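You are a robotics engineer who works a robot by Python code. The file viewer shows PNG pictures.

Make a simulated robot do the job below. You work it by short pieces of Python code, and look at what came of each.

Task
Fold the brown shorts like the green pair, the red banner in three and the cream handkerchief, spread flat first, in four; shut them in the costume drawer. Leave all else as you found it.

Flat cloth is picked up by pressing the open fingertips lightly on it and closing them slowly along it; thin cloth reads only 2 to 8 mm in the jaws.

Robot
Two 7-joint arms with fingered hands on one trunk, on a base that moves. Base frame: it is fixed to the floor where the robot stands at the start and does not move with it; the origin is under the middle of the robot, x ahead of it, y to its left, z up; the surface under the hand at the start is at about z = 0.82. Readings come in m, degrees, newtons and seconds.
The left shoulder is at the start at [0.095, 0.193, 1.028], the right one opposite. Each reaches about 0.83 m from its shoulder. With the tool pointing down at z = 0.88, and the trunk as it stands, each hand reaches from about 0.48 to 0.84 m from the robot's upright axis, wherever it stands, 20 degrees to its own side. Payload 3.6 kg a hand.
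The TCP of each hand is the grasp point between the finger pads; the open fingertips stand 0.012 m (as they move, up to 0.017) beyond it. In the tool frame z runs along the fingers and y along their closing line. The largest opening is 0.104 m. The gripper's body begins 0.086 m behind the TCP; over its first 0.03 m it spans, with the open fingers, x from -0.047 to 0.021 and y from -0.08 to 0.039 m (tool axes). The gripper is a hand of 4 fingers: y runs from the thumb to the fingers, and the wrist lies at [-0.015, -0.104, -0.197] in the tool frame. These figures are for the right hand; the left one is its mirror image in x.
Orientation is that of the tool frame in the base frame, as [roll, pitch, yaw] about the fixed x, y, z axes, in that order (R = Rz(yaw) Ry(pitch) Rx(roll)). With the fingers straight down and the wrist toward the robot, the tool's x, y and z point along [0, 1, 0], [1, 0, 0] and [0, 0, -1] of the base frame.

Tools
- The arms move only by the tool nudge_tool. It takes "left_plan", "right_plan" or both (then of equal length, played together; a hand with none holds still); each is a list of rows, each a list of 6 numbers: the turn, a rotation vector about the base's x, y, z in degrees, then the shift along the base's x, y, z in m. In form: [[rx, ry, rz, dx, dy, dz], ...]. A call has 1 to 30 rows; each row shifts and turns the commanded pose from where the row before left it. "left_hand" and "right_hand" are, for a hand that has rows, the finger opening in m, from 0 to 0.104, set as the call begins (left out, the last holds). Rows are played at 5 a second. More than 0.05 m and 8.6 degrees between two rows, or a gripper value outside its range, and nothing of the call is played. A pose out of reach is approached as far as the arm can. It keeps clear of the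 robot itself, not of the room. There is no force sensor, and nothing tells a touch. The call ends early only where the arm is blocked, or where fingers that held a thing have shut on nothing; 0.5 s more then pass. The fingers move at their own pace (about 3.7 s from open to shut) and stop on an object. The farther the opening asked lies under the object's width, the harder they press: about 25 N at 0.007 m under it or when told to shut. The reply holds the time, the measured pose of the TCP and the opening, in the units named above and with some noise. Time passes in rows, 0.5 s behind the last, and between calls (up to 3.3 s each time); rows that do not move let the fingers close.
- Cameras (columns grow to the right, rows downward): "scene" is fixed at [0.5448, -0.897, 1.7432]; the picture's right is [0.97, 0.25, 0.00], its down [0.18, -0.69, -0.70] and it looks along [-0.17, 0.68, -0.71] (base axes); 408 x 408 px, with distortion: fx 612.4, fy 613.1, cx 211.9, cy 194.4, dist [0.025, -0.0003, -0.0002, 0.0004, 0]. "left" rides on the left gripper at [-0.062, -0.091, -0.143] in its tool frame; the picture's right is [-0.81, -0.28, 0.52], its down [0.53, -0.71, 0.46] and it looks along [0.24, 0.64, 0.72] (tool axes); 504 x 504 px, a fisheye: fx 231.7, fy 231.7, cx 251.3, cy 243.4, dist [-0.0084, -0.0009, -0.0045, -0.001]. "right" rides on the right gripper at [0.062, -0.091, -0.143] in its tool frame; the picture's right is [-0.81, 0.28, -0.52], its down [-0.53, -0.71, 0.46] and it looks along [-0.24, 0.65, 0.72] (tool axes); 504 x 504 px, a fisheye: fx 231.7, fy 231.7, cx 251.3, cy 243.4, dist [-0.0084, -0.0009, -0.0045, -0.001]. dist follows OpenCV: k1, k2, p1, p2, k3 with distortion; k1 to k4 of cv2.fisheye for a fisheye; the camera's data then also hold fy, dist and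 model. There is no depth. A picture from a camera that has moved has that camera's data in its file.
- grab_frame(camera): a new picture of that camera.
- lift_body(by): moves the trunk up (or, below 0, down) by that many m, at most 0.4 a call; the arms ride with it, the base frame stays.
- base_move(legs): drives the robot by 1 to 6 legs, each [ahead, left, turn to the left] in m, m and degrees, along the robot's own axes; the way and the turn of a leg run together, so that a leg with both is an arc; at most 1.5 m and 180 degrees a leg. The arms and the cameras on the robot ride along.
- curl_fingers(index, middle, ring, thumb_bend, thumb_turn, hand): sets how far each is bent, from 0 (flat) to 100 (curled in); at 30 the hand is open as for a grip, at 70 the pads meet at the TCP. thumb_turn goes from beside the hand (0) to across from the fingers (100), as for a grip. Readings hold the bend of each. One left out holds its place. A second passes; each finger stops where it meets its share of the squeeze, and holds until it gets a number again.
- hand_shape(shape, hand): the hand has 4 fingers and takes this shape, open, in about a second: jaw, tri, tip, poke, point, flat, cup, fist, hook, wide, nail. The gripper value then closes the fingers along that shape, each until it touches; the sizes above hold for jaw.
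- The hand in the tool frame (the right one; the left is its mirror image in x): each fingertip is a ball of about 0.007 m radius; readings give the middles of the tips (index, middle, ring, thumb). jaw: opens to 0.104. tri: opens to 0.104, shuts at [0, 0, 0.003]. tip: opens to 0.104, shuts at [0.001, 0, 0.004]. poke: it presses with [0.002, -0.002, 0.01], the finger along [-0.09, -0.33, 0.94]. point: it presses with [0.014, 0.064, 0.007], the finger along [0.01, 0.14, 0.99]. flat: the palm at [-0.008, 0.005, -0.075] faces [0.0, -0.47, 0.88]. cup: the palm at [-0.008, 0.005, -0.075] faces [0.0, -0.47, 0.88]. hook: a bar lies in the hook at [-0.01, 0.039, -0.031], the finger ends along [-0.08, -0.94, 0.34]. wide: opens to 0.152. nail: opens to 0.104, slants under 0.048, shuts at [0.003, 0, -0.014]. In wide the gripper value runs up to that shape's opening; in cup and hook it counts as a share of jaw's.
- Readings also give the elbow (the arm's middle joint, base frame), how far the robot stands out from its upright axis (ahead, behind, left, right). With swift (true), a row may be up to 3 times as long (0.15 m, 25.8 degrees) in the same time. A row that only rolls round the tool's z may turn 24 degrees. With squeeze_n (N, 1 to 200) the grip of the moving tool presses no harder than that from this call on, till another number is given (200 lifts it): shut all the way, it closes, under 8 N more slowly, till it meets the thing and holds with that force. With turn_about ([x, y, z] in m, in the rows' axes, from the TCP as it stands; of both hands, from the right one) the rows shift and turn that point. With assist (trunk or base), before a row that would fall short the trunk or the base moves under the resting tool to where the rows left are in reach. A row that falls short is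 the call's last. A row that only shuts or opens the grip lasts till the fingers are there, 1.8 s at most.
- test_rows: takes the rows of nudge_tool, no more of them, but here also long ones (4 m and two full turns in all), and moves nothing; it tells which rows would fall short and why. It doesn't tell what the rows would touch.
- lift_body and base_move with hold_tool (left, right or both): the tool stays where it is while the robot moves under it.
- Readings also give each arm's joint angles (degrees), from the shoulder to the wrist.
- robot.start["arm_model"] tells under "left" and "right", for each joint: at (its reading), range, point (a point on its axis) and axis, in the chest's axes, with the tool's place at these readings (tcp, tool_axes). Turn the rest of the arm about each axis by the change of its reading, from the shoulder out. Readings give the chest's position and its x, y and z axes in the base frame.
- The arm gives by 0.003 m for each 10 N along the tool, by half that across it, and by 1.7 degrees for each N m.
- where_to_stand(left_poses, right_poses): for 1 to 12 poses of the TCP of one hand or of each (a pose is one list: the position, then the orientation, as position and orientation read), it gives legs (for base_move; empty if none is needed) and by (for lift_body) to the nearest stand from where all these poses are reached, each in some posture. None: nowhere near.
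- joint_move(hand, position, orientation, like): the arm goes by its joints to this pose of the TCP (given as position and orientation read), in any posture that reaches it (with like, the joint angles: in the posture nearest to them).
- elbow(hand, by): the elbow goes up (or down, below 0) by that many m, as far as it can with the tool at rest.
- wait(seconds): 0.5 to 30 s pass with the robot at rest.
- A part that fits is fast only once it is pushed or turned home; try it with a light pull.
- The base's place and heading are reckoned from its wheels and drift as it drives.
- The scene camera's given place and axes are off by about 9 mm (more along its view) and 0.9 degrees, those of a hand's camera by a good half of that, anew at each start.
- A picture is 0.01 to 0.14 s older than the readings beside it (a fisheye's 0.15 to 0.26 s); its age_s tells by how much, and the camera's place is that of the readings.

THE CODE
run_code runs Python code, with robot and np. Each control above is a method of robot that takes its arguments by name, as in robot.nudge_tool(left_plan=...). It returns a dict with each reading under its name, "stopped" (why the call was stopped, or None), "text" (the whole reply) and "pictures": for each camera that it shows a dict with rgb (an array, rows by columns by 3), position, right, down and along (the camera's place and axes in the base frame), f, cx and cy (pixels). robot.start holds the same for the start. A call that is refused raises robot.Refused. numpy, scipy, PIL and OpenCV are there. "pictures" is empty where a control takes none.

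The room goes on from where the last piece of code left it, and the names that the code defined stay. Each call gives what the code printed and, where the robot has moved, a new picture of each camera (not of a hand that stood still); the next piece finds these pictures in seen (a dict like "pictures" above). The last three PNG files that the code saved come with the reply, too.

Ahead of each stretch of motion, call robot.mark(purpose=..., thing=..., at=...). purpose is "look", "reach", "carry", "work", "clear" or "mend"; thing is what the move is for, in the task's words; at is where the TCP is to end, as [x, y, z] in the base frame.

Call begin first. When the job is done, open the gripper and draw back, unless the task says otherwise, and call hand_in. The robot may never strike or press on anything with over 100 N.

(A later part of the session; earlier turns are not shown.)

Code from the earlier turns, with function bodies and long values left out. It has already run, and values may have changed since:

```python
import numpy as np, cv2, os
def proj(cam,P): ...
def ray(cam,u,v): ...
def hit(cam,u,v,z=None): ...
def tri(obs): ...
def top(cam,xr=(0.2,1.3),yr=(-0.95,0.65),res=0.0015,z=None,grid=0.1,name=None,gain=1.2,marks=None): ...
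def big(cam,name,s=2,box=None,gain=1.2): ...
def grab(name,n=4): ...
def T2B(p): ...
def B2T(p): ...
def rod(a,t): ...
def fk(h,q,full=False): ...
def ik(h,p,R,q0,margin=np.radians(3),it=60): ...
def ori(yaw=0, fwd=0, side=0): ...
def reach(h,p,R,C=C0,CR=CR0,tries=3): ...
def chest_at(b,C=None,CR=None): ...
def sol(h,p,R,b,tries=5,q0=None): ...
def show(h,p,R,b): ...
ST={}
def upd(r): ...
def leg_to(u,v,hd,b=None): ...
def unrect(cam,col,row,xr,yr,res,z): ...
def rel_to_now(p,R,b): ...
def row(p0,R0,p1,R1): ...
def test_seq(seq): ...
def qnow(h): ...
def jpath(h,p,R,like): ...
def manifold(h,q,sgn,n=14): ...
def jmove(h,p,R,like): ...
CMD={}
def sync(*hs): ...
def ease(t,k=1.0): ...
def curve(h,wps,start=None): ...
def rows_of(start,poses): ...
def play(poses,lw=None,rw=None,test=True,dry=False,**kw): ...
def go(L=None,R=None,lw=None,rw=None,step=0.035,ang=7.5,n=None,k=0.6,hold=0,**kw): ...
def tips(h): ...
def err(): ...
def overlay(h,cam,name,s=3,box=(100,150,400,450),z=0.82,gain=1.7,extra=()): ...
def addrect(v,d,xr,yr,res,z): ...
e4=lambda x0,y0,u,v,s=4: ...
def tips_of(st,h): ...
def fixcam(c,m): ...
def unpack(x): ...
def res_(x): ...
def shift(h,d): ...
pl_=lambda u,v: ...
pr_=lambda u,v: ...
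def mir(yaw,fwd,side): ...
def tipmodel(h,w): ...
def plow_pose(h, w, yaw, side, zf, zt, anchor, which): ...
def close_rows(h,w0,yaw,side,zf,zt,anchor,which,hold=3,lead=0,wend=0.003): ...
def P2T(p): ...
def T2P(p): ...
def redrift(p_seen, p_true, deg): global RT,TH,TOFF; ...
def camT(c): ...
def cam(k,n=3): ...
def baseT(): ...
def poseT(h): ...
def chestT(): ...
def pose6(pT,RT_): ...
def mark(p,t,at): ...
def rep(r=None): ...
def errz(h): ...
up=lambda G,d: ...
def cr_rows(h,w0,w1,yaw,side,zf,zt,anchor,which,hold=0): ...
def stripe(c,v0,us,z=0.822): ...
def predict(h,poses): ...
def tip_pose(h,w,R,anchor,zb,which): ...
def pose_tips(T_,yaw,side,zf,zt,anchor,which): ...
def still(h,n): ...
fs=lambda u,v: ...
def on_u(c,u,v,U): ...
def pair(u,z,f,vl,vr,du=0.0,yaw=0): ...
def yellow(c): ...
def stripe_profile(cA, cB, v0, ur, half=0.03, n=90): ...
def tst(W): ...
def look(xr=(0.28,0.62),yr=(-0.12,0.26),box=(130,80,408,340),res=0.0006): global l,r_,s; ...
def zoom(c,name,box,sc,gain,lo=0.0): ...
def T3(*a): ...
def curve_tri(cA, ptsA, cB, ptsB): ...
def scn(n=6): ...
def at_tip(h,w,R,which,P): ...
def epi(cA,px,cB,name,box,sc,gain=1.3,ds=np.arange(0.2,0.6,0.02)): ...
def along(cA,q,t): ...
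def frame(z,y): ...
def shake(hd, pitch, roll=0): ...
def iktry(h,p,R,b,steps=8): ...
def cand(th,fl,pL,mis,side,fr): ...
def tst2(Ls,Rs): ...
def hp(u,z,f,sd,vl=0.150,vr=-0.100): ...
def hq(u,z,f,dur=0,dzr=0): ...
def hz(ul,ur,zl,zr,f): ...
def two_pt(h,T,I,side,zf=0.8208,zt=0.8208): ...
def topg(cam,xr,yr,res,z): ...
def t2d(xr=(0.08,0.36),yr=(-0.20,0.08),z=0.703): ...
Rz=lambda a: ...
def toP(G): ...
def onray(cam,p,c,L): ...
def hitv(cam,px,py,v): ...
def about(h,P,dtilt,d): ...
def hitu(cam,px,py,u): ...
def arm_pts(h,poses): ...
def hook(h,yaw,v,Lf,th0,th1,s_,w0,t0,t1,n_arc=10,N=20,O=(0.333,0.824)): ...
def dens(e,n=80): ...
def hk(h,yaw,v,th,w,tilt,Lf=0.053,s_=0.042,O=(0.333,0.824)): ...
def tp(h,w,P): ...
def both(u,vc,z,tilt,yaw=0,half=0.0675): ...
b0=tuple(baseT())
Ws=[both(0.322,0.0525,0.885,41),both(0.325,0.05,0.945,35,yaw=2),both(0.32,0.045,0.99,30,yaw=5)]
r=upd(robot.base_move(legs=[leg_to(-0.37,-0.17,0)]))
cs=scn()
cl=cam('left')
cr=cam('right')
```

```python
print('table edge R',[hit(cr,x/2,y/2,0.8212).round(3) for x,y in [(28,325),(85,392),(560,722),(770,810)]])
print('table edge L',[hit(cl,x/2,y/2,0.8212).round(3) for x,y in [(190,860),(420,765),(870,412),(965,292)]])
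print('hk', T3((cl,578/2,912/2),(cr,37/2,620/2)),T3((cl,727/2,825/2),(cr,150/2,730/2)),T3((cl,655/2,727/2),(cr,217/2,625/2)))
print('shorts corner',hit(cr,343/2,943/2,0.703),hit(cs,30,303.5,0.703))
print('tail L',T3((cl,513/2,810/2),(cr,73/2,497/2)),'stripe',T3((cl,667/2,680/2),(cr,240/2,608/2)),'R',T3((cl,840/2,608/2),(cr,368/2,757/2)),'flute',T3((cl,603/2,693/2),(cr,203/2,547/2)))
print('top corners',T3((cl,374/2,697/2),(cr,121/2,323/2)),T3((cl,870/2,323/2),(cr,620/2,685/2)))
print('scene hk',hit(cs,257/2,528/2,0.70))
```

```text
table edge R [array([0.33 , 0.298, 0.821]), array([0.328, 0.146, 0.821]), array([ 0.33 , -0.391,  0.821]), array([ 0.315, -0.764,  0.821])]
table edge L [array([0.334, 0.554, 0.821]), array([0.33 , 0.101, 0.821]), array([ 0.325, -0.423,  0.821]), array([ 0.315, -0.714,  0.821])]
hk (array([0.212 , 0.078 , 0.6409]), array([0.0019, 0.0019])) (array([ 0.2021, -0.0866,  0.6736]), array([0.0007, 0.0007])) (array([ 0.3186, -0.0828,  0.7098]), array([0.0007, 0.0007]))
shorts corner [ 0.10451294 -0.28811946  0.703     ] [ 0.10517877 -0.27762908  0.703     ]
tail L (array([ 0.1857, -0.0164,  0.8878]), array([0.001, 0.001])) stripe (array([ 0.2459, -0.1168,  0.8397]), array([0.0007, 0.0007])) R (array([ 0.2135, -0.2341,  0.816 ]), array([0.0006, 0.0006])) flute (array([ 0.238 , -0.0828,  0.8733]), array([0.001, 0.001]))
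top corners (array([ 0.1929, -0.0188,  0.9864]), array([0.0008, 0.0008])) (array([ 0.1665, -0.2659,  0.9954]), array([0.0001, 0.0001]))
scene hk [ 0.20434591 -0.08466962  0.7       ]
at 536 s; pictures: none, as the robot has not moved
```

```python
zoom(cs,'s.png',(20,130,170,280),7,1.5)
zoom(cl,'l.png',(170,280,330,420),6,2.0)
zoom(cr,'r.png',(20,140,160,320),6,2.0)
for p in [(144,212),(147,203),(140,222)]:
    print(p,T3((cl,513/2,810/2),(cs,*p)),T3((cr,73/2,497/2),(cs,*p)))
print(T3((cr,368/2,757/2),(cs,69,265)))
```

```text
(144, 212) (array([ 0.2173, -0.011 ,  0.8337]), array([0.0214, 0.0214])) (array([ 0.2129, -0.008 ,  0.8366]), array([0.0255, 0.0255]))
(147, 203) (array([ 0.2149, -0.0052,  0.8426]), array([0.0119, 0.0119])) (array([ 0.2111, -0.001 ,  0.8434]), array([0.0158, 0.0158]))
(140, 222) (array([ 0.2194, -0.0187,  0.8249]), array([0.0323, 0.0323])) (array([ 0.2142, -0.0173,  0.8305]), array([0.0366, 0.0366]))
(array([ 0.1972, -0.2274,  0.8421]), array([0.0002, 0.0002]))
at 536 s; pictures: s.png, l.png, r.png
```

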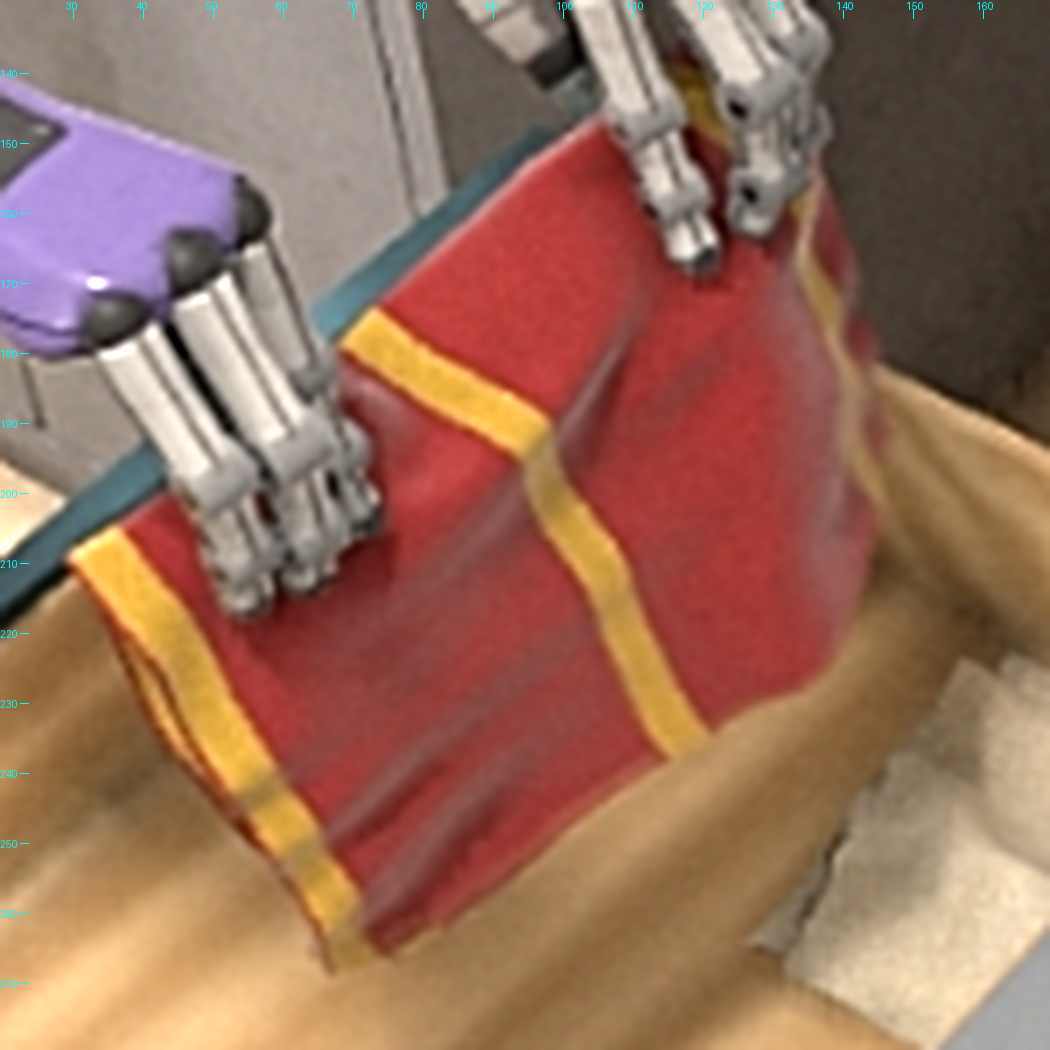

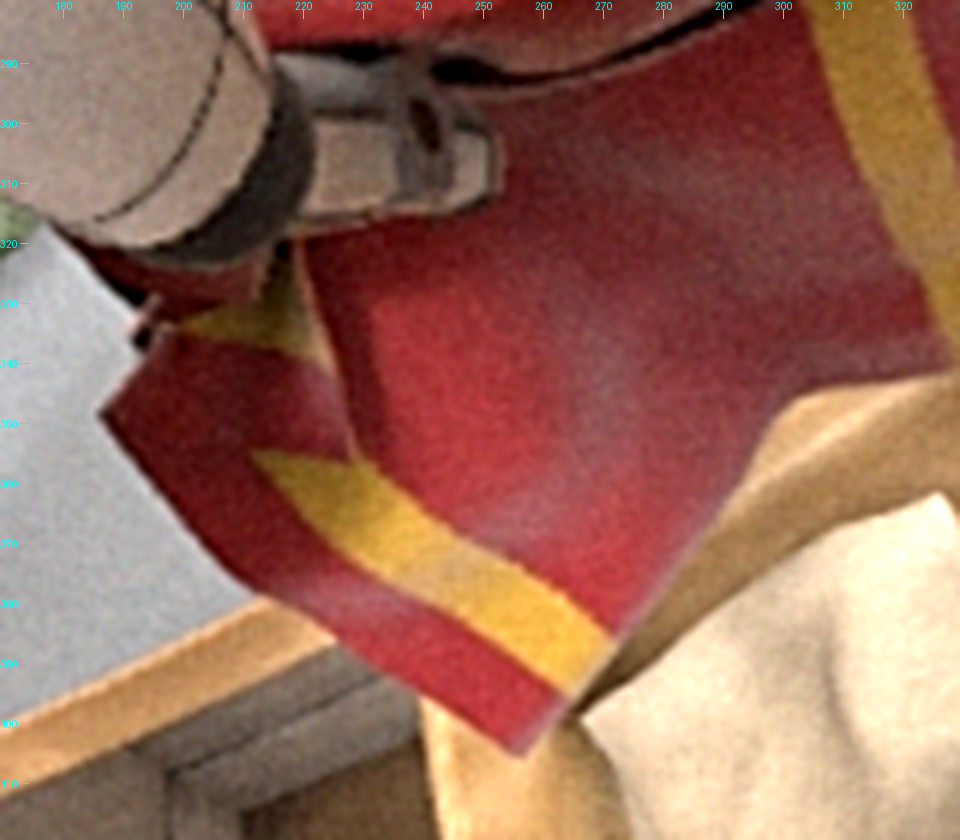

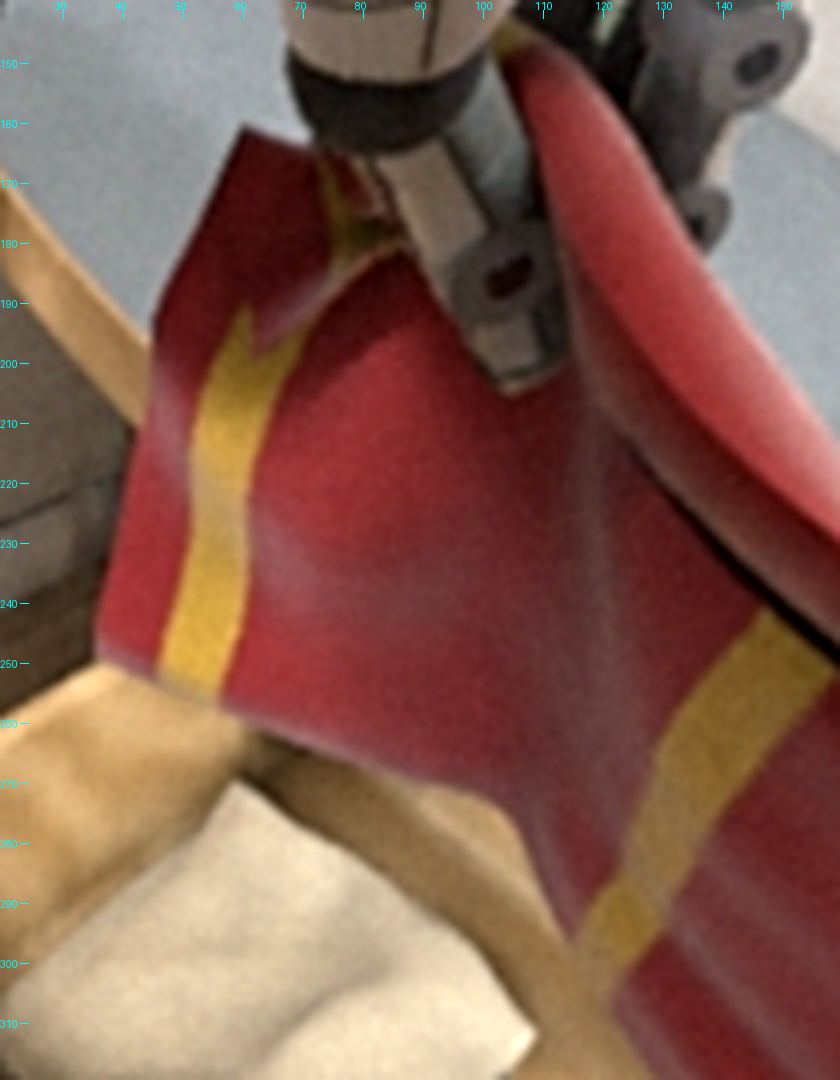

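```python
vc=-0.157
Ws=[both(0.245,-0.153,0.925,30,yaw=3),both(0.264,vc,0.862,30,yaw=6),both(0.245,vc,0.832,30,yaw=5),both(0.20,vc,0.803,29,yaw=3),both(0.158,vc,0.773,27,yaw=1),both(0.128,vc,0.745,25)]
print(predict('left',[w[0] for w in Ws]),predict('right',[w[1] for w in Ws]))
print(arm_pts('left',[w[0] for w in Ws])[-1],arm_pts('right',[w[1] for w in Ws])[-1])
F=both(0.13,vc,0.707,21)
print(arm_pts('left',[w[0] for w in Ws]+[F[0]])[-1],arm_pts('right',[w[1] for w in Ws]+[F[1]])[-1])
go(L=[w[0] for w in Ws]+[F[0]],R=[w[1] for w in Ws]+[F[1]],step=0.018,dry=True)
```

```text
(np.float64(0.836), np.float64(0.942), array([  87.,   43., -104.,  115.,  -17.,  -66.,  101.])) (np.float64(0.823), np.float64(0.857), array([ 61.,  37., -73., 114., -20., -66.,  79.]))
(array([-0.037, -0.045,  0.886]), array([-0.093,  0.215,  1.002])) (array([-0.043, -0.26 ,  0.886]), array([-0.155, -0.525,  0.917]))
(array([-0.025, -0.047,  0.859]), array([-0.089,  0.203,  0.991])) (array([-0.031, -0.259,  0.859]), array([-0.154, -0.516,  0.911]))
N 30
TEST: every row is in reach
left fingertips at the last pose, as now bent (base frame): [[0.109, -0.153, 0.71], [0.12, -0.138, 0.709], [0.124, -0.122, 0.711], [0.101, -0.141, 0.705]]
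right fingertips at the last pose, as now bent (base frame): [[0.059, -0.263, 0.71], [0.054, -0.281, 0.71], [0.045, -0.294, 0.713], [0.046, -0.265, 0.706]]
at 536 s; pictures: scene
```

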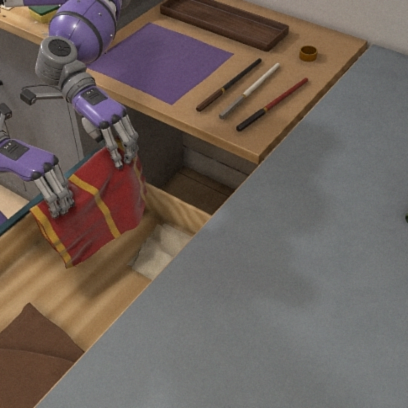

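```python
mark('carry','red banner',(F[0][0]+F[1][0])/2)
go(L=[w[0] for w in Ws],R=[w[1] for w in Ws],step=0.018,hold=1)
print(err()); print(ST['left_elbow'],ST['right_elbow'])
cs=scn(); cl=cam('left'); cr=cam('right')
big(cs,'s.png',s=4,box=(0,170,220,390)); big(cl,'l.png',s=2,gain=1.6); big(cr,'r.png',s=2,gain=1.6)
```

```text
left err [ 0.2 -0.1  0.1] rot [-0.1  0.2  0.1] w 0.0 bend [70.0, 70.0, 72.0, 70.0, 100.0] tipz [0.7414 0.7408 0.7433 0.7357]
right err [-0.1 -0.3 -0.2] rot [ 0.1 -0.1  0.1] w 0.0 bend [68.0, 70.0, 72.0, 70.0, 100.0] tipz [0.7408 0.7411 0.7442 0.7367]
None
[0.015, 0.227, 0.999] [-0.336, -0.429, 0.915]
at 543 s; pictures: scene, right, left, s.png, l.png, r.png
```

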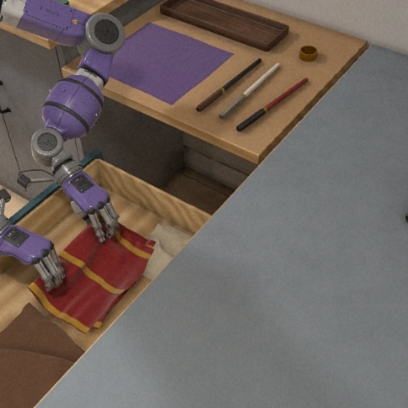

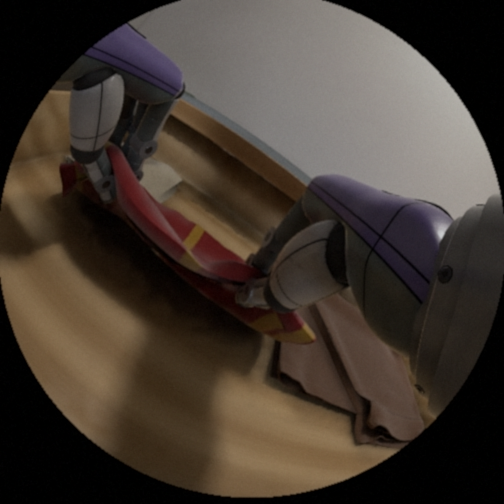

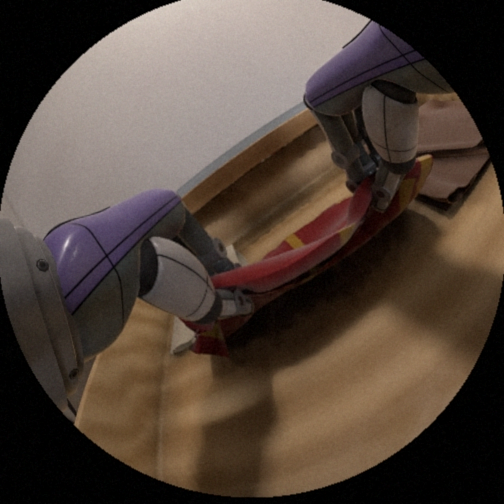

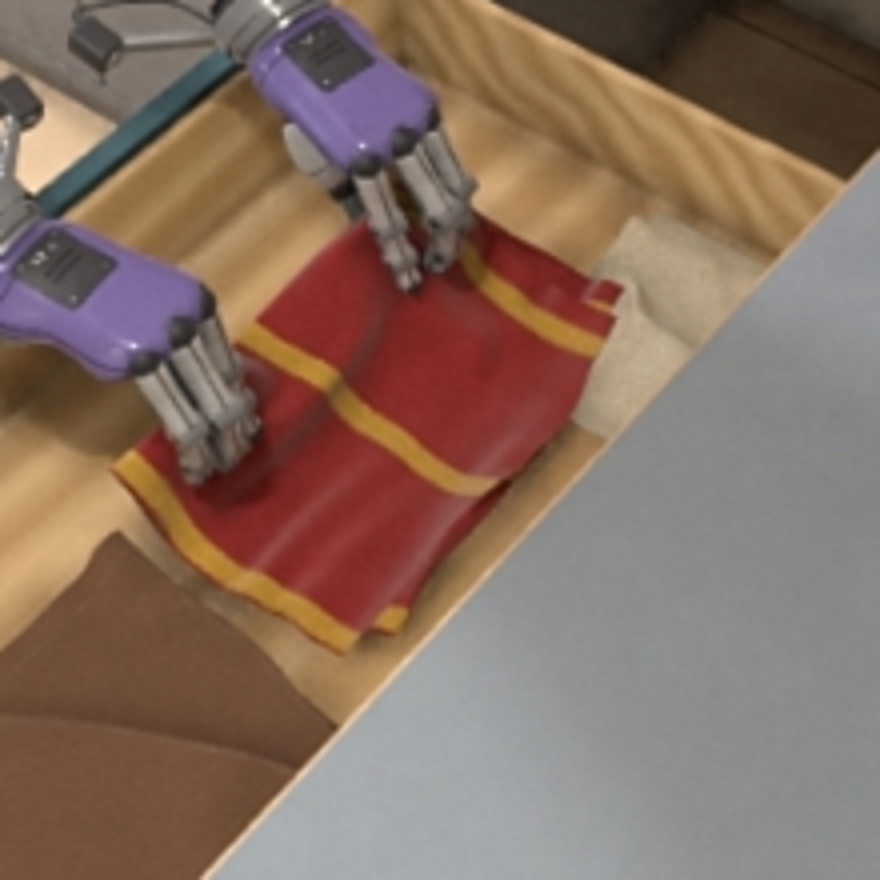

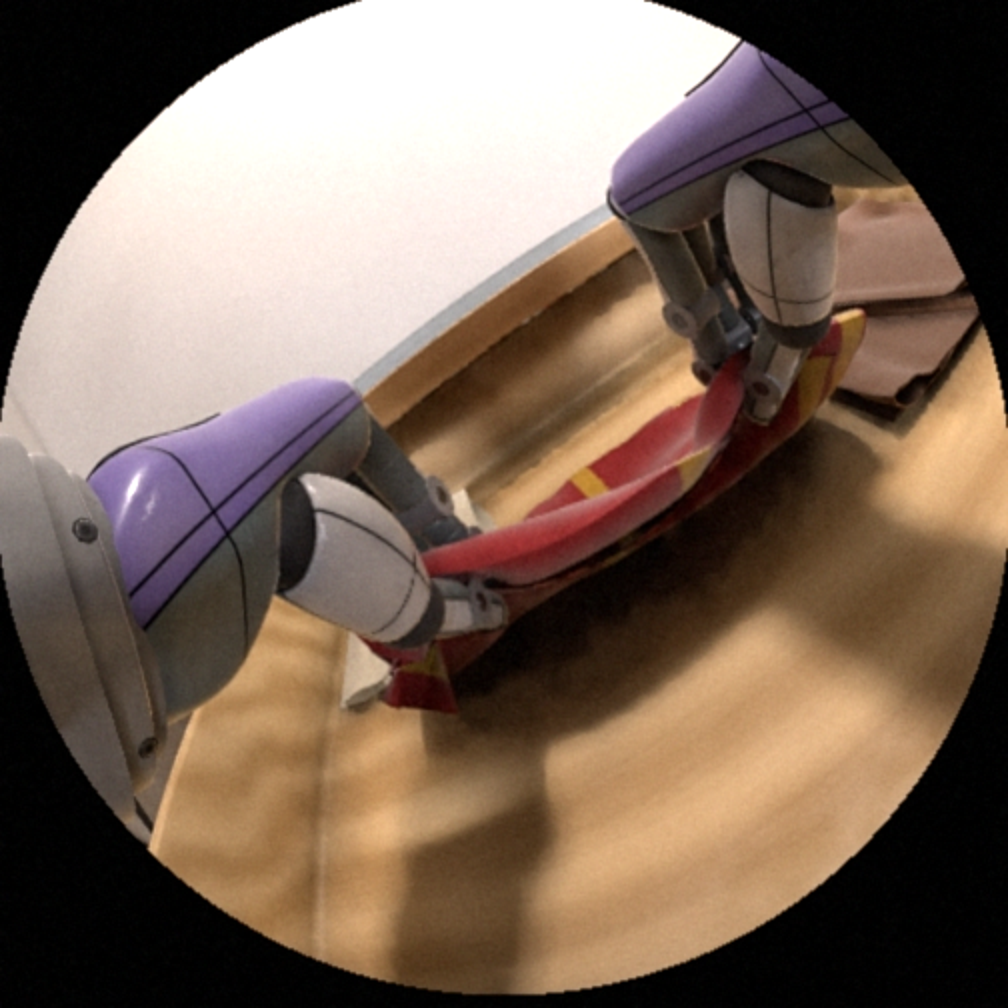

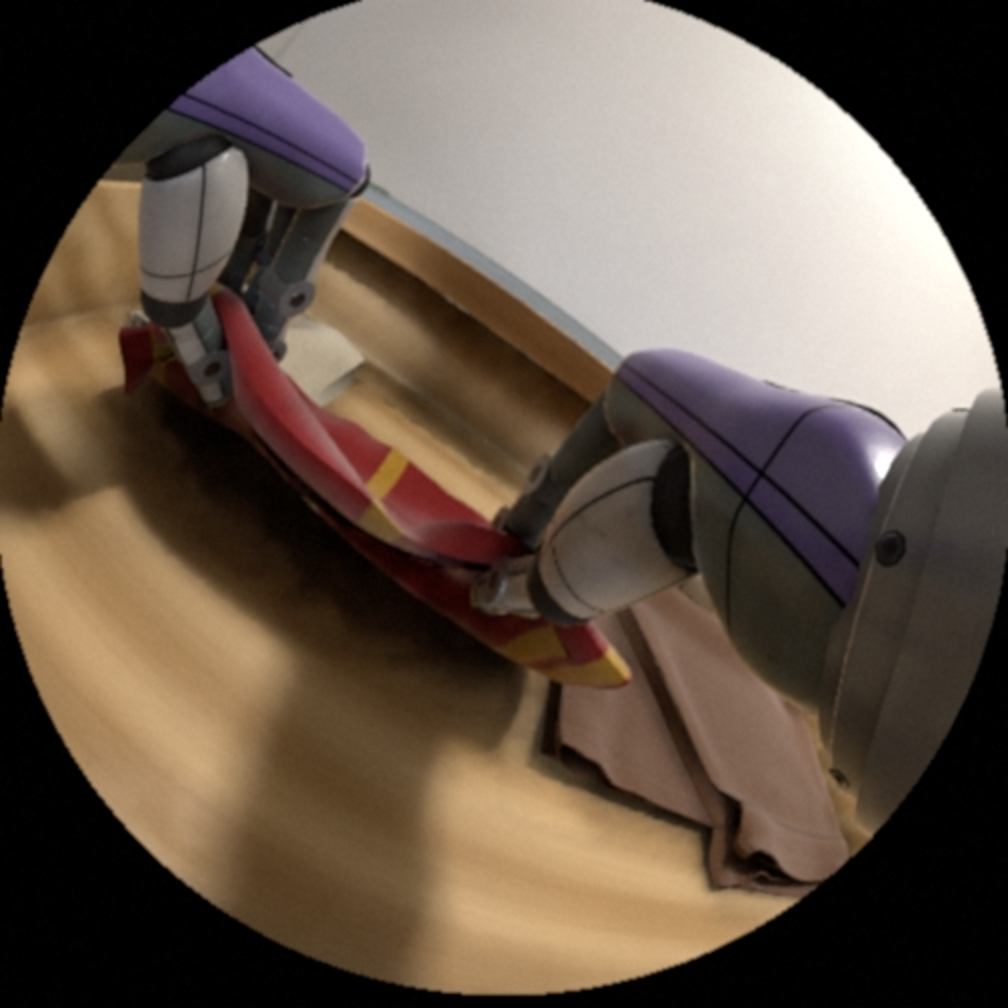

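```python
zoom(cl,'l.png',(170,290,270,380),10,2.6)
zoom(cr,'r.png',(40,140,140,230),10,2.6)
print(T3((cl,229,356),(cr,64,196.5)),T3((cl,193,351),(cr,60,166)), tips('left')[3])
top(cs,xr=(-0.05,0.35),yr=(-0.36,0.1),res=0.0005,z=0.705,grid=0.05,name='t.png')
```

```text
(array([ 0.1119, -0.0539,  0.7193]), array([0.0004, 0.0004])) (array([ 0.1171, -0.0329,  0.738 ]), array([0.0016, 0.0016])) [ 0.12824904 -0.0893674   0.74267588]
at 543 s; pictures: l.png, r.png, t.png
```

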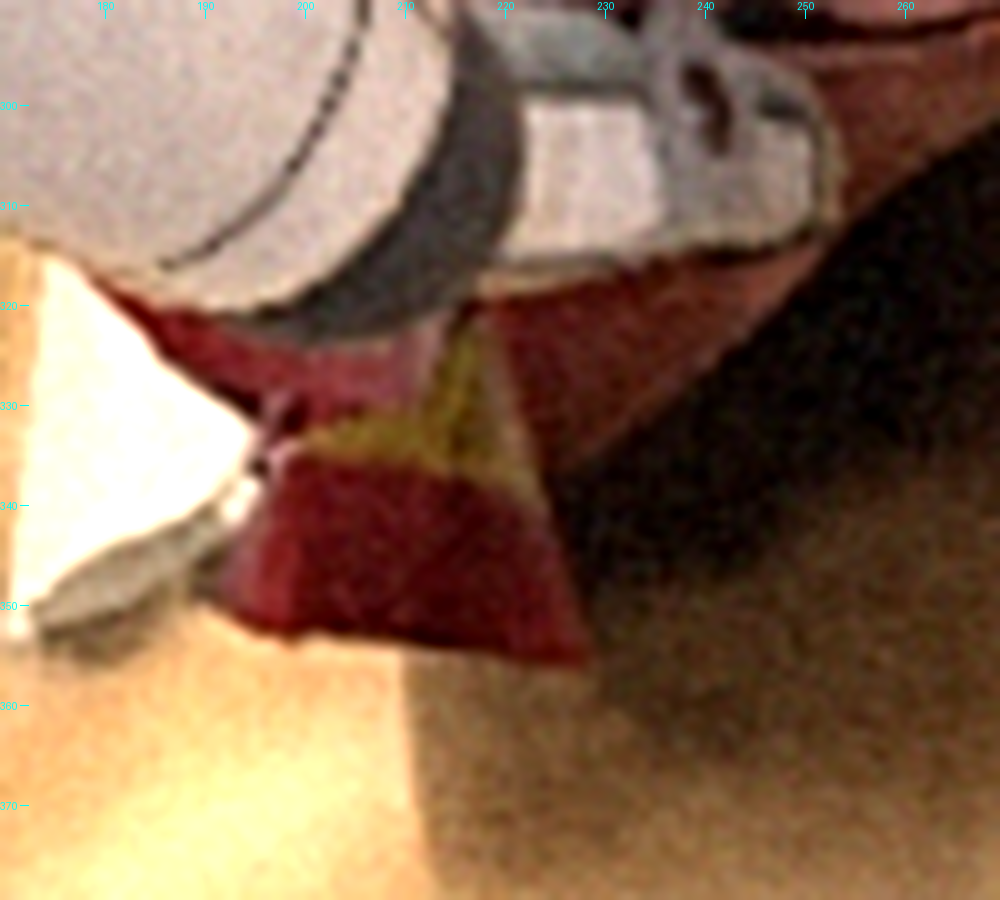

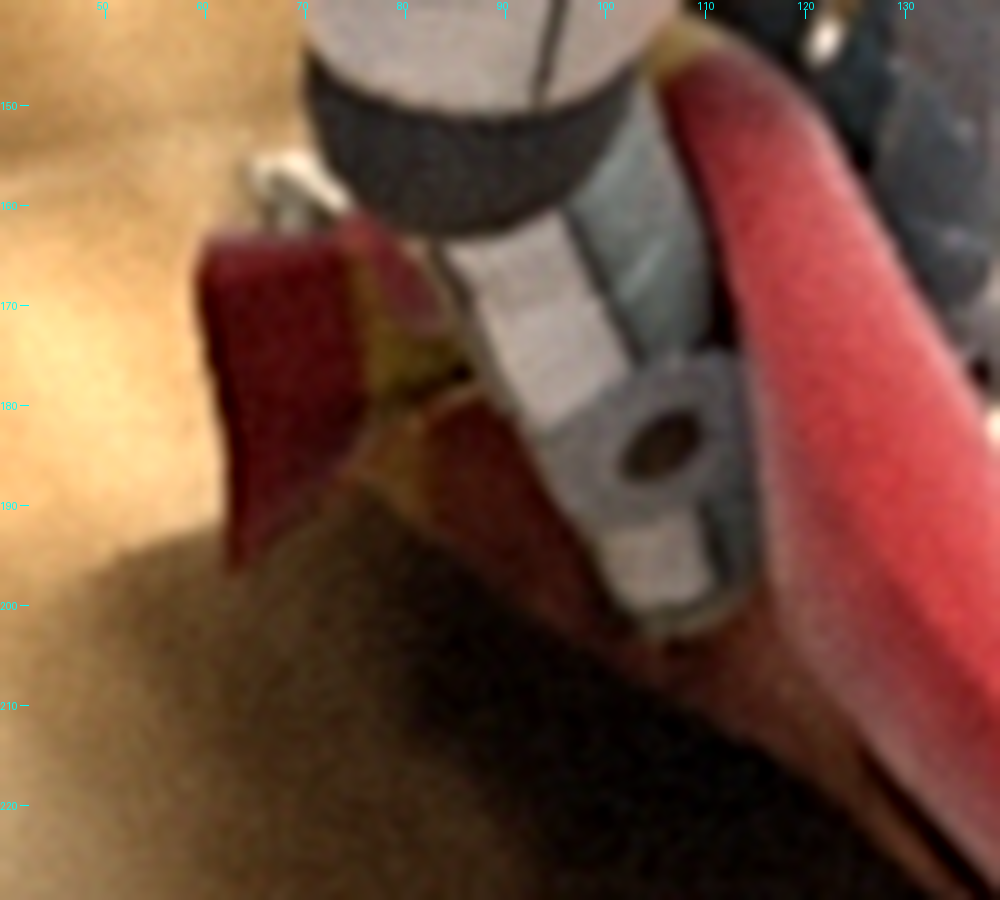

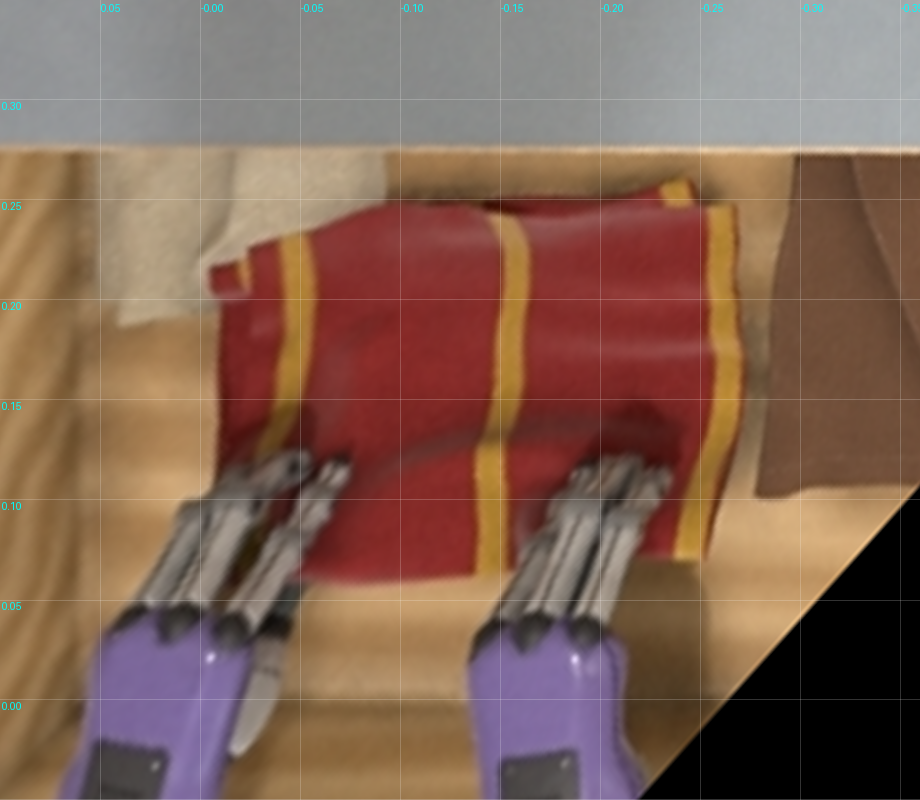

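```python
def bothw(u,vc,z,tilt,w,half=0.0675,dv=0.0):
    return (at_tip('left',w,ori(-10,tilt,0),3,[u+0.002,vc+half+dv,z]), at_tip('right',w,ori(7,tilt,0),3,[u-0.002,vc-half-dv,z]))
PLs=[];PRs=[]
N=18
for i in range(N):
    f=(i+1)/N; w=min(0.09,0.0056*(i+1))
    u=0.128-0.08*(f**1.15); z=0.745-0.037*min(1,f*1.35)
    a,b=bothw(u,vc,z,25-4*f,w,dv=0.008*f); PLs.append(a);PRs.append(b)
print(PLs[-1][0],PRs[-1][0],predict('left',PLs),predict('right',PRs),arm_pts('right',PRs)[-1],arm_pts('left',PLs)[-1])
for P in (PRs[5],PRs[10],PRs[-1]):
    print((P[0]+np.array([[0,-0.082,-0.101],[0,-0.103,-0.129],[0,-0.14,-0.17],[0.062,-0.091,-0.143],[0,-0.068,-0.07]])@P[1].T)[:,[0,2]].round(3).tolist())
play({'left':PLs,'right':PRs},dry=True)
```

```text
[ 0.09766928 -0.08990538  0.72979424] [ 0.09404386 -0.22660096  0.72979424] (np.float64(0.822), np.float64(0.93), array([  84.,   44., -105.,  118.,  -17.,  -69.,  100.])) (np.float64(0.812), np.float64(0.85), array([ 57.,  38., -74., 117., -20., -68.,  78.])) (array([-0.071, -0.262,  0.877]), array([-0.173, -0.531,  0.91 ])) (array([-0.065, -0.046,  0.877]), array([-0.104,  0.218,  0.99 ]))
[[0.01, 0.801], [-0.02, 0.818], [-0.07, 0.841], [-0.023, 0.835], [0.035, 0.778]]
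[[0.001, 0.794], [-0.029, 0.812], [-0.078, 0.835], [-0.03, 0.829], [0.026, 0.771]]
[[-0.018, 0.795], [-0.047, 0.813], [-0.096, 0.838], [-0.049, 0.831], [0.006, 0.771]]
TEST: every row is in reach
left fingertips at the last pose, as now bent (base frame): [[0.072, -0.137, 0.727], [0.082, -0.121, 0.726], [0.086, -0.105, 0.728], [0.064, -0.124, 0.722]]
right fingertips at the last pose, as now bent (base frame): [[0.021, -0.249, 0.727], [0.016, -0.267, 0.727], [0.006, -0.28, 0.73], [0.007, -0.251, 0.723]]
at 543 s; pictures: scene
```

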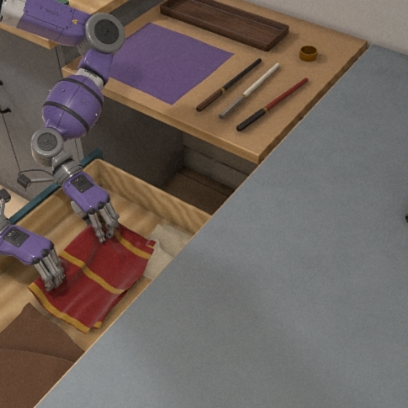

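```python
mark('clear','red banner',(PLs[-1][0]+PRs[-1][0])/2)
play({'left':PLs,'right':PRs},lw=0.09,rw=0.09)
print(err()); print(tips('left'),tips('right'))
cs=scn(); cl=cam('left'); cr=cam('right')
big(cs,'s.png',s=4,box=(0,170,220,390)); big(cl,'l.png',s=2,gain=1.6); big(cr,'r.png',s=2,gain=1.6)
```

```text
left err [0.1 0.1 0.2] rot [-0.1 -0.3  0.1] w 0.0894 bend [35.0, 35.0, 35.0, 36.0, 98.0] tipz [0.7381 0.7379 0.7419 0.7009]
right err [-0.4 -0.4 -0.5] rot [ 0.2 -0.1  0.2] w 0.0898 bend [35.0, 35.0, 36.0, 36.0, 98.0] tipz [0.7374 0.7379 0.7413 0.7003]
None
[[ 0.14564618 -0.10489786  0.74508965]
 [ 0.14839819 -0.08771515  0.7448875 ]
 [ 0.15086041 -0.07078639  0.74888435]
 [ 0.05021998 -0.08184809  0.70785944]] [[ 0.14298719 -0.21463555  0.74439592]
 [ 0.14418926 -0.23091501  0.74486939]
 [ 0.14495942 -0.24867064  0.74831681]
 [ 0.04554757 -0.23225745  0.70729459]]
at 547 s; pictures: scene, right, left, s.png, l.png, r.png
```

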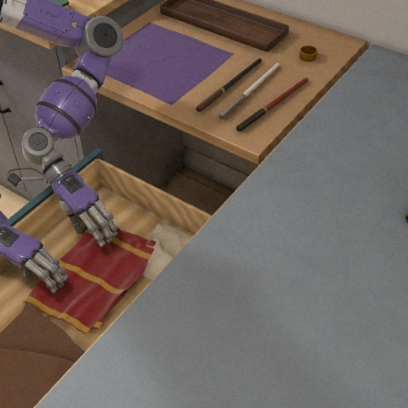

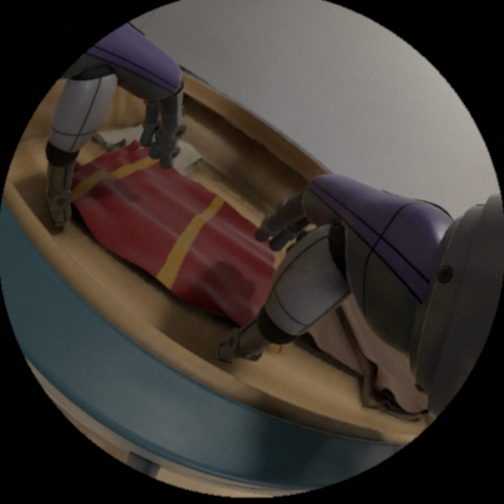

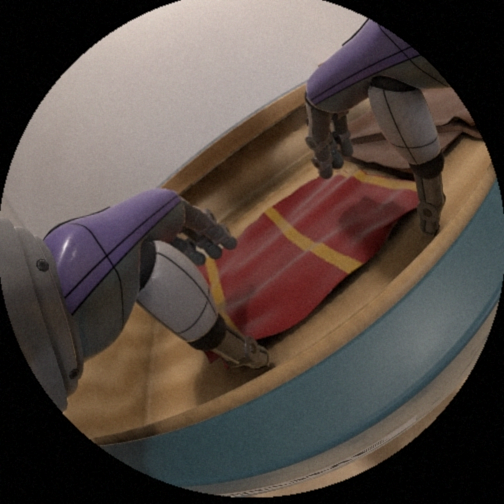

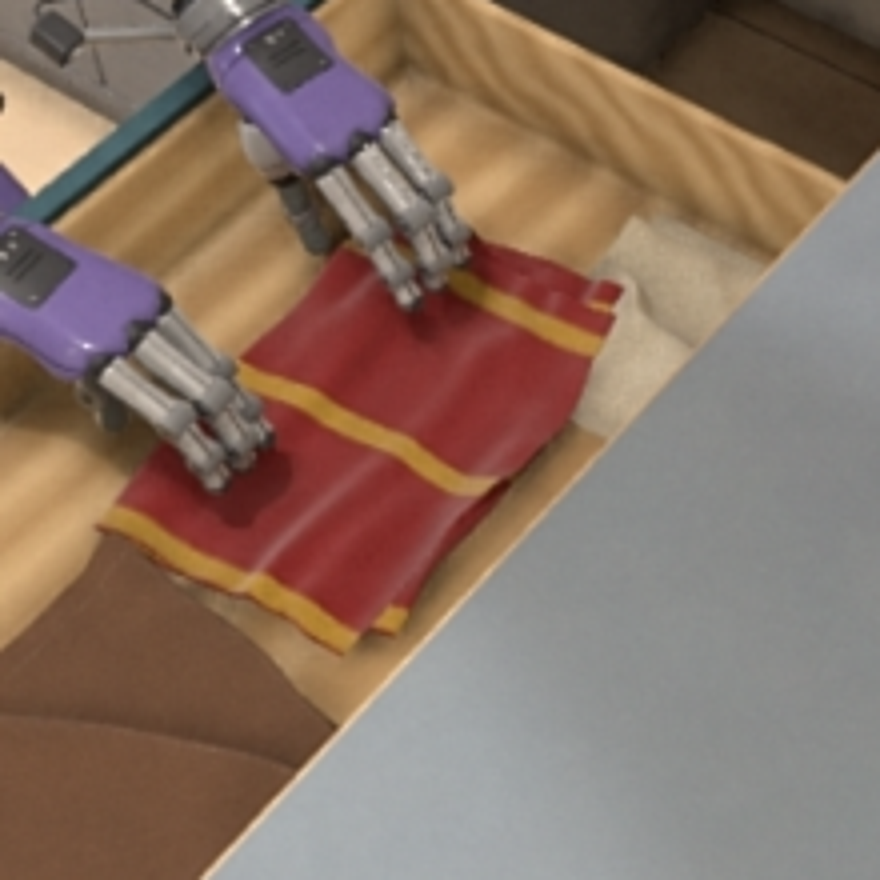

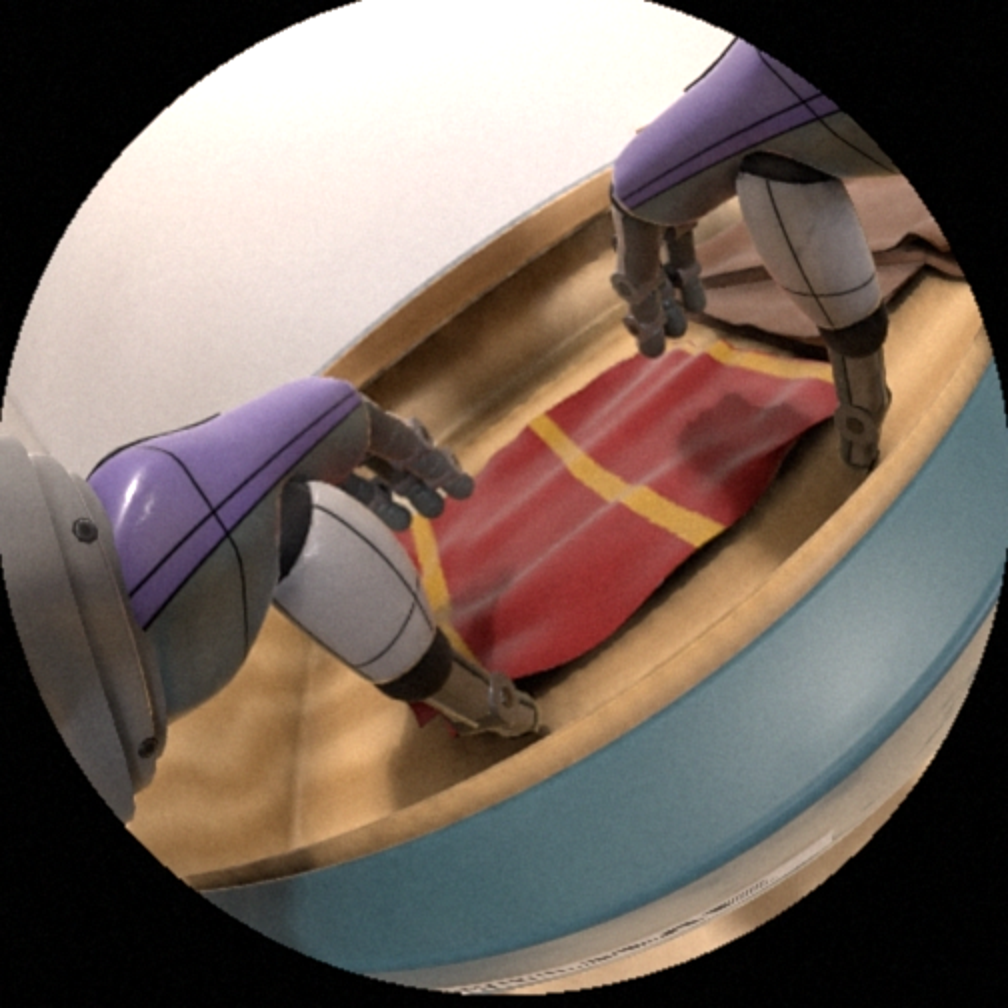

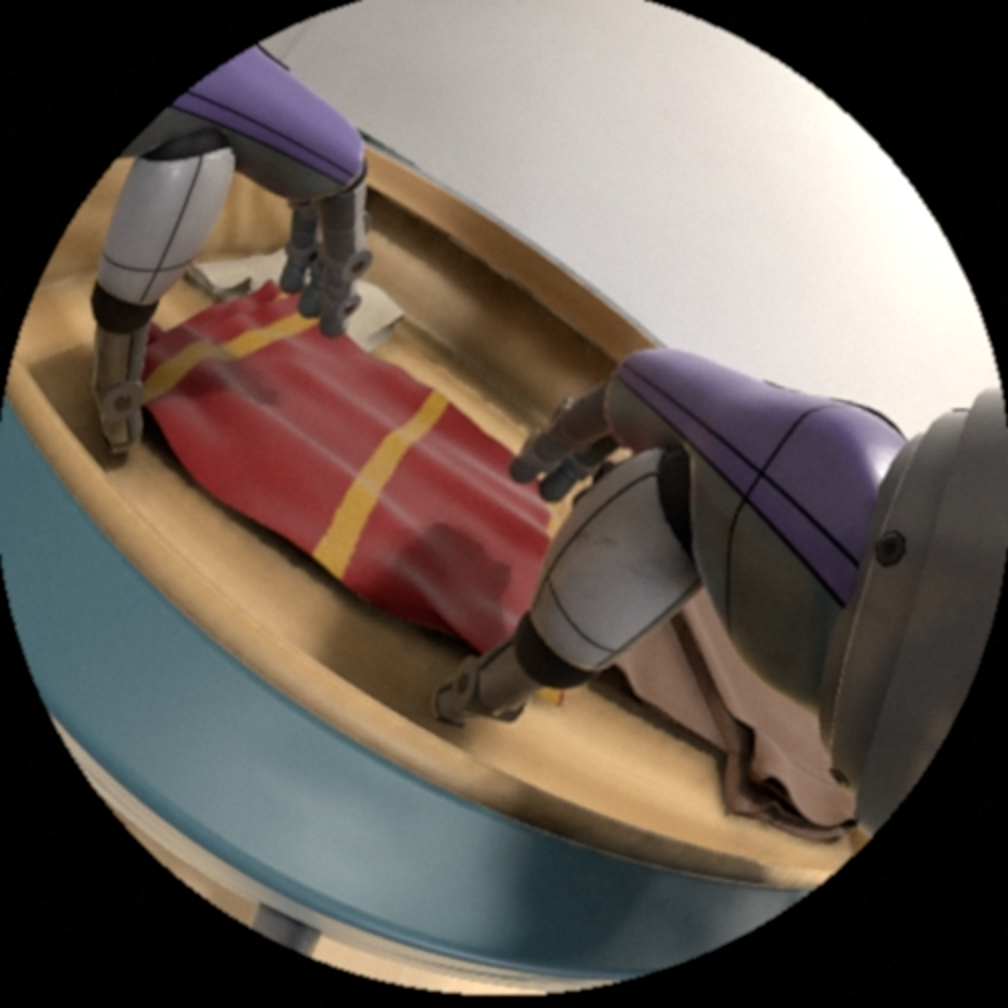

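```python
pL,RL_=CMD['left']; pR,RR_=CMD['right']
WL=[(pL+[0.004,0.004,0.06],ori(-10,18,0)),(np.array([0.115,-0.06,0.86]),ori(-12,12,0)),(np.array([0.13,-0.02,0.93]),ori(-15,8,0))]
for yaw,v in [(0,-0.46),(25,-0.43),(45,-0.42)]:
    WR=[(pR+[0.002,-0.004,0.06],ori(7,17,0)),(np.array([0.06,-0.29,0.835]),ori(0.3*yaw+5,10,0)),(np.array([-0.05,v+0.02,0.825]),ori(yaw,4,0)),(np.array([-0.082,v,0.79]),ori(yaw,4,0)),(np.array([-0.08,v,0.757]),ori(yaw,5,0))]
    print(yaw,v); go(L=WL,R=WR,step=0.03,dry=True)
    ps=WR+[(np.array([u,v,0.757]),ori(yaw*(1-f),5+40*f,0)) for u,f in [(0,0.2),(0.1,0.5),(0.2,0.8),(0.305,1)]]
    print(predict('right',WR),arm_pts('right',ps)[4:])
    print(test_seq([(tuple(baseT()),WL[min(i,2)],p) for i,p in enumerate(ps)])[:300])
```

```text
0 -0.46
N 21
TEST: right hand would fall short: row 11, 12, 13, 14, 15, 16, 17 (row 11: joint 4 at its end (1 is at the shoulder); short by 0.03 m and 1.0 degrees; another posture of the arm reaches the last pose; with assist the robot looks for a place from which the rows are in reach)
left fingertips at the last pose, as now bent (base frame): [[0.166, -0.115, 0.933], [0.176, -0.101, 0.933], [0.187, -0.088, 0.937], [0.088, -0.045, 0.919]]
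right fingertips at the last pose, as now bent (base frame): [[-0.188, -0.414, 0.758], [-0.194, -0.43, 0.758], [-0.201, -0.445, 0.762], [-0.286, -0.379, 0.75]]
(np.float64(0.866), np.float64(0.871), array([ 44.,  93., -78., 141., -22., -49., 105.])) [(array([-0.199, -0.481,  0.938]), array([-0.291, -0.675,  1.133])), (array([-0.146, -0.475,  0.926]), array([-0.275, -0.67 ,  1.096])), (array([-0.078, -0.475,  0.892]), array([-0.247, -0.654,  1.043])), (array([-0.002, -0.475,  0.852]), array([-0.212, -0.62 ,  0.988])), (array([ 0.092, -0.475,  0.823]), array([-0.157, -0.559,  0.944]))]
right hand would fall short: row 3, 4, 5, 6 (row 3: joint 4 at its end (1 is at the shoulder); short by 0.146 m and 6.0 degrees; another posture of the arm reaches the last pose; with assist the robot looks for a place from which the rows are in reach)
left fingertips at the last pose, as now bent (
25 -0.43
N 19
TEST: right hand would fall short: row 10, 11, 12, 13, 14, 15 (row 10: joint 4 at its end (1 is at the shoulder); short by 0.005 m and 0.0 degrees; another posture of the arm reaches the last pose; with assist the robot looks for a place from which the rows are in reach)
left fingertips at the last pose, as now bent (base frame): [[0.166, -0.114, 0.933], [0.177, -0.101, 0.933], [0.188, -0.088, 0.937], [0.088, -0.045, 0.92]]
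right fingertips at the last pose, as now bent (base frame): [[-0.174, -0.364, 0.758], [-0.174, -0.381, 0.758], [-0.173, -0.398, 0.762], [-0.279, -0.374, 0.749]]
(np.float64(0.866), np.float64(0.871), array([ 60.,  95., -90., 139., -18., -29.,  84.])) [(array([-0.183, -0.495,  0.944]), array([-0.298, -0.675,  1.14 ])), (array([-0.132, -0.494,  0.926]), array([-0.273, -0.672,  1.106])), (array([-0.071, -0.483,  0.892]), array([-0.233, -0.656,  1.057])), (array([-0.   , -0.462,  0.852]), array([-0.19 , -0.62 ,  1.003])), (array([ 0.092, -0.445,  0.823]), array([-0.134, -0.559,  0.963]))]
right hand would fall short: row 3, 4, 5 (row 3: joint 4 at its end (1 is at the shoulder); short by 0.113 m and 10.0 degrees; another posture of the arm reaches the last pose; with assist the robot looks for a place from which the rows are in reach)
left fingertips at the last pose, as now bent (ba
45 -0.42
N 17
TEST: every row is in reach
left fingertips at the last pose, as now bent (base frame): [[0.166, -0.115, 0.933], [0.176, -0.101, 0.933], [0.187, -0.088, 0.937], [0.088, -0.045, 0.92]]
right fingertips at the last pose, as now bent (base frame): [[-0.176, -0.338, 0.758], [-0.17, -0.353, 0.758], [-0.164, -0.369, 0.762], [-0.271, -0.382, 0.75]]
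(np.float64(0.866), np.float64(0.871), array([ 66.,  95., -90., 134.,  17., -11.,  38.])) [(array([-0.155, -0.516,  0.944]), array([-0.298, -0.675,  1.14 ])), (array([-0.109, -0.518,  0.926]), array([-0.272, -0.672,  1.11 ])), (array([-0.059, -0.502,  0.892]), array([-0.238, -0.657,  1.058])), (array([ 0.003, -0.466,  0.852]), array([-0.197, -0.619,  0.996])), (array([ 0.092, -0.435,  0.823]), array([-0.14 , -0.553,  0.951]))]
every row is in reach
left fingertips at the last pose, as now bent (base frame): [[0.166, -0.115, 0.933], [0.176, -0.101, 0.933], [0.187, -0.088, 0.937], [0.088, -0.045, 0.92]]
right fingertips at the last pose, as now bent (base frame): [[0.171, -0.524, 0.792], [0.164, -0.54, 0.792], [0.155, -0.55
at 547 s; pictures: scene
```

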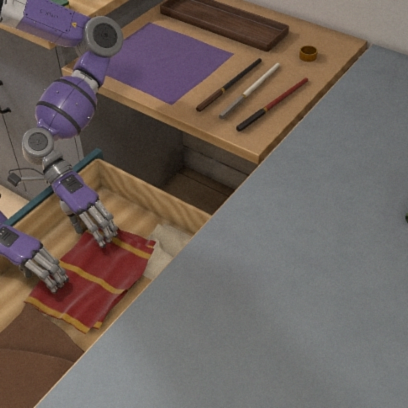

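```python
WR=[(pR+[0.003,-0.004,0.06],ori(8,17,0)),(np.array([0.06,-0.295,0.835]),ori(20,10,0)),(np.array([-0.04,-0.40,0.83]),ori(42,4,0)),(np.array([-0.092,-0.425,0.81]),ori(45,4,0))]
mark('reach','costume drawer',WR[-1][0])
r=go(L=WL,R=WR,rw=0.0,step=0.028,hold=1)
print(err()); print(tips('right')); print(ST['right_elbow'])
cs=scn(); cl=cam('left'); cr=cam('right')
big(cs,'s.png',s=4,box=(0,150,240,400)); big(cl,'l.png',s=2,gain=1.6); big(cr,'r.png',s=2,gain=1.6)
```

```text
left err [0.6 0.1 0.2] rot [-0.1 -0.3 -0.2] w 0.0894 bend [35.0, 35.0, 35.0, 36.0, 98.0] tipz [0.9267 0.9266 0.9306 0.9125]
right err [-0.3 -0.5  0.1] rot [-0.2 -0.1 -0.1] w 0.0 bend [70.0, 71.0, 71.0, 70.0, 100.0] tipz [0.8001 0.7996 0.8033 0.8   ]
None
[[-0.09626373 -0.4207199   0.80710573]
 [-0.08373883 -0.43181738  0.80663343]
 [-0.06958542 -0.44310669  0.81034457]
 [-0.09671275 -0.43147377  0.80699296]]
[-0.544, -0.497, 1.19]
at 552 s; pictures: scene, right, left, s.png, l.png, r.png
```

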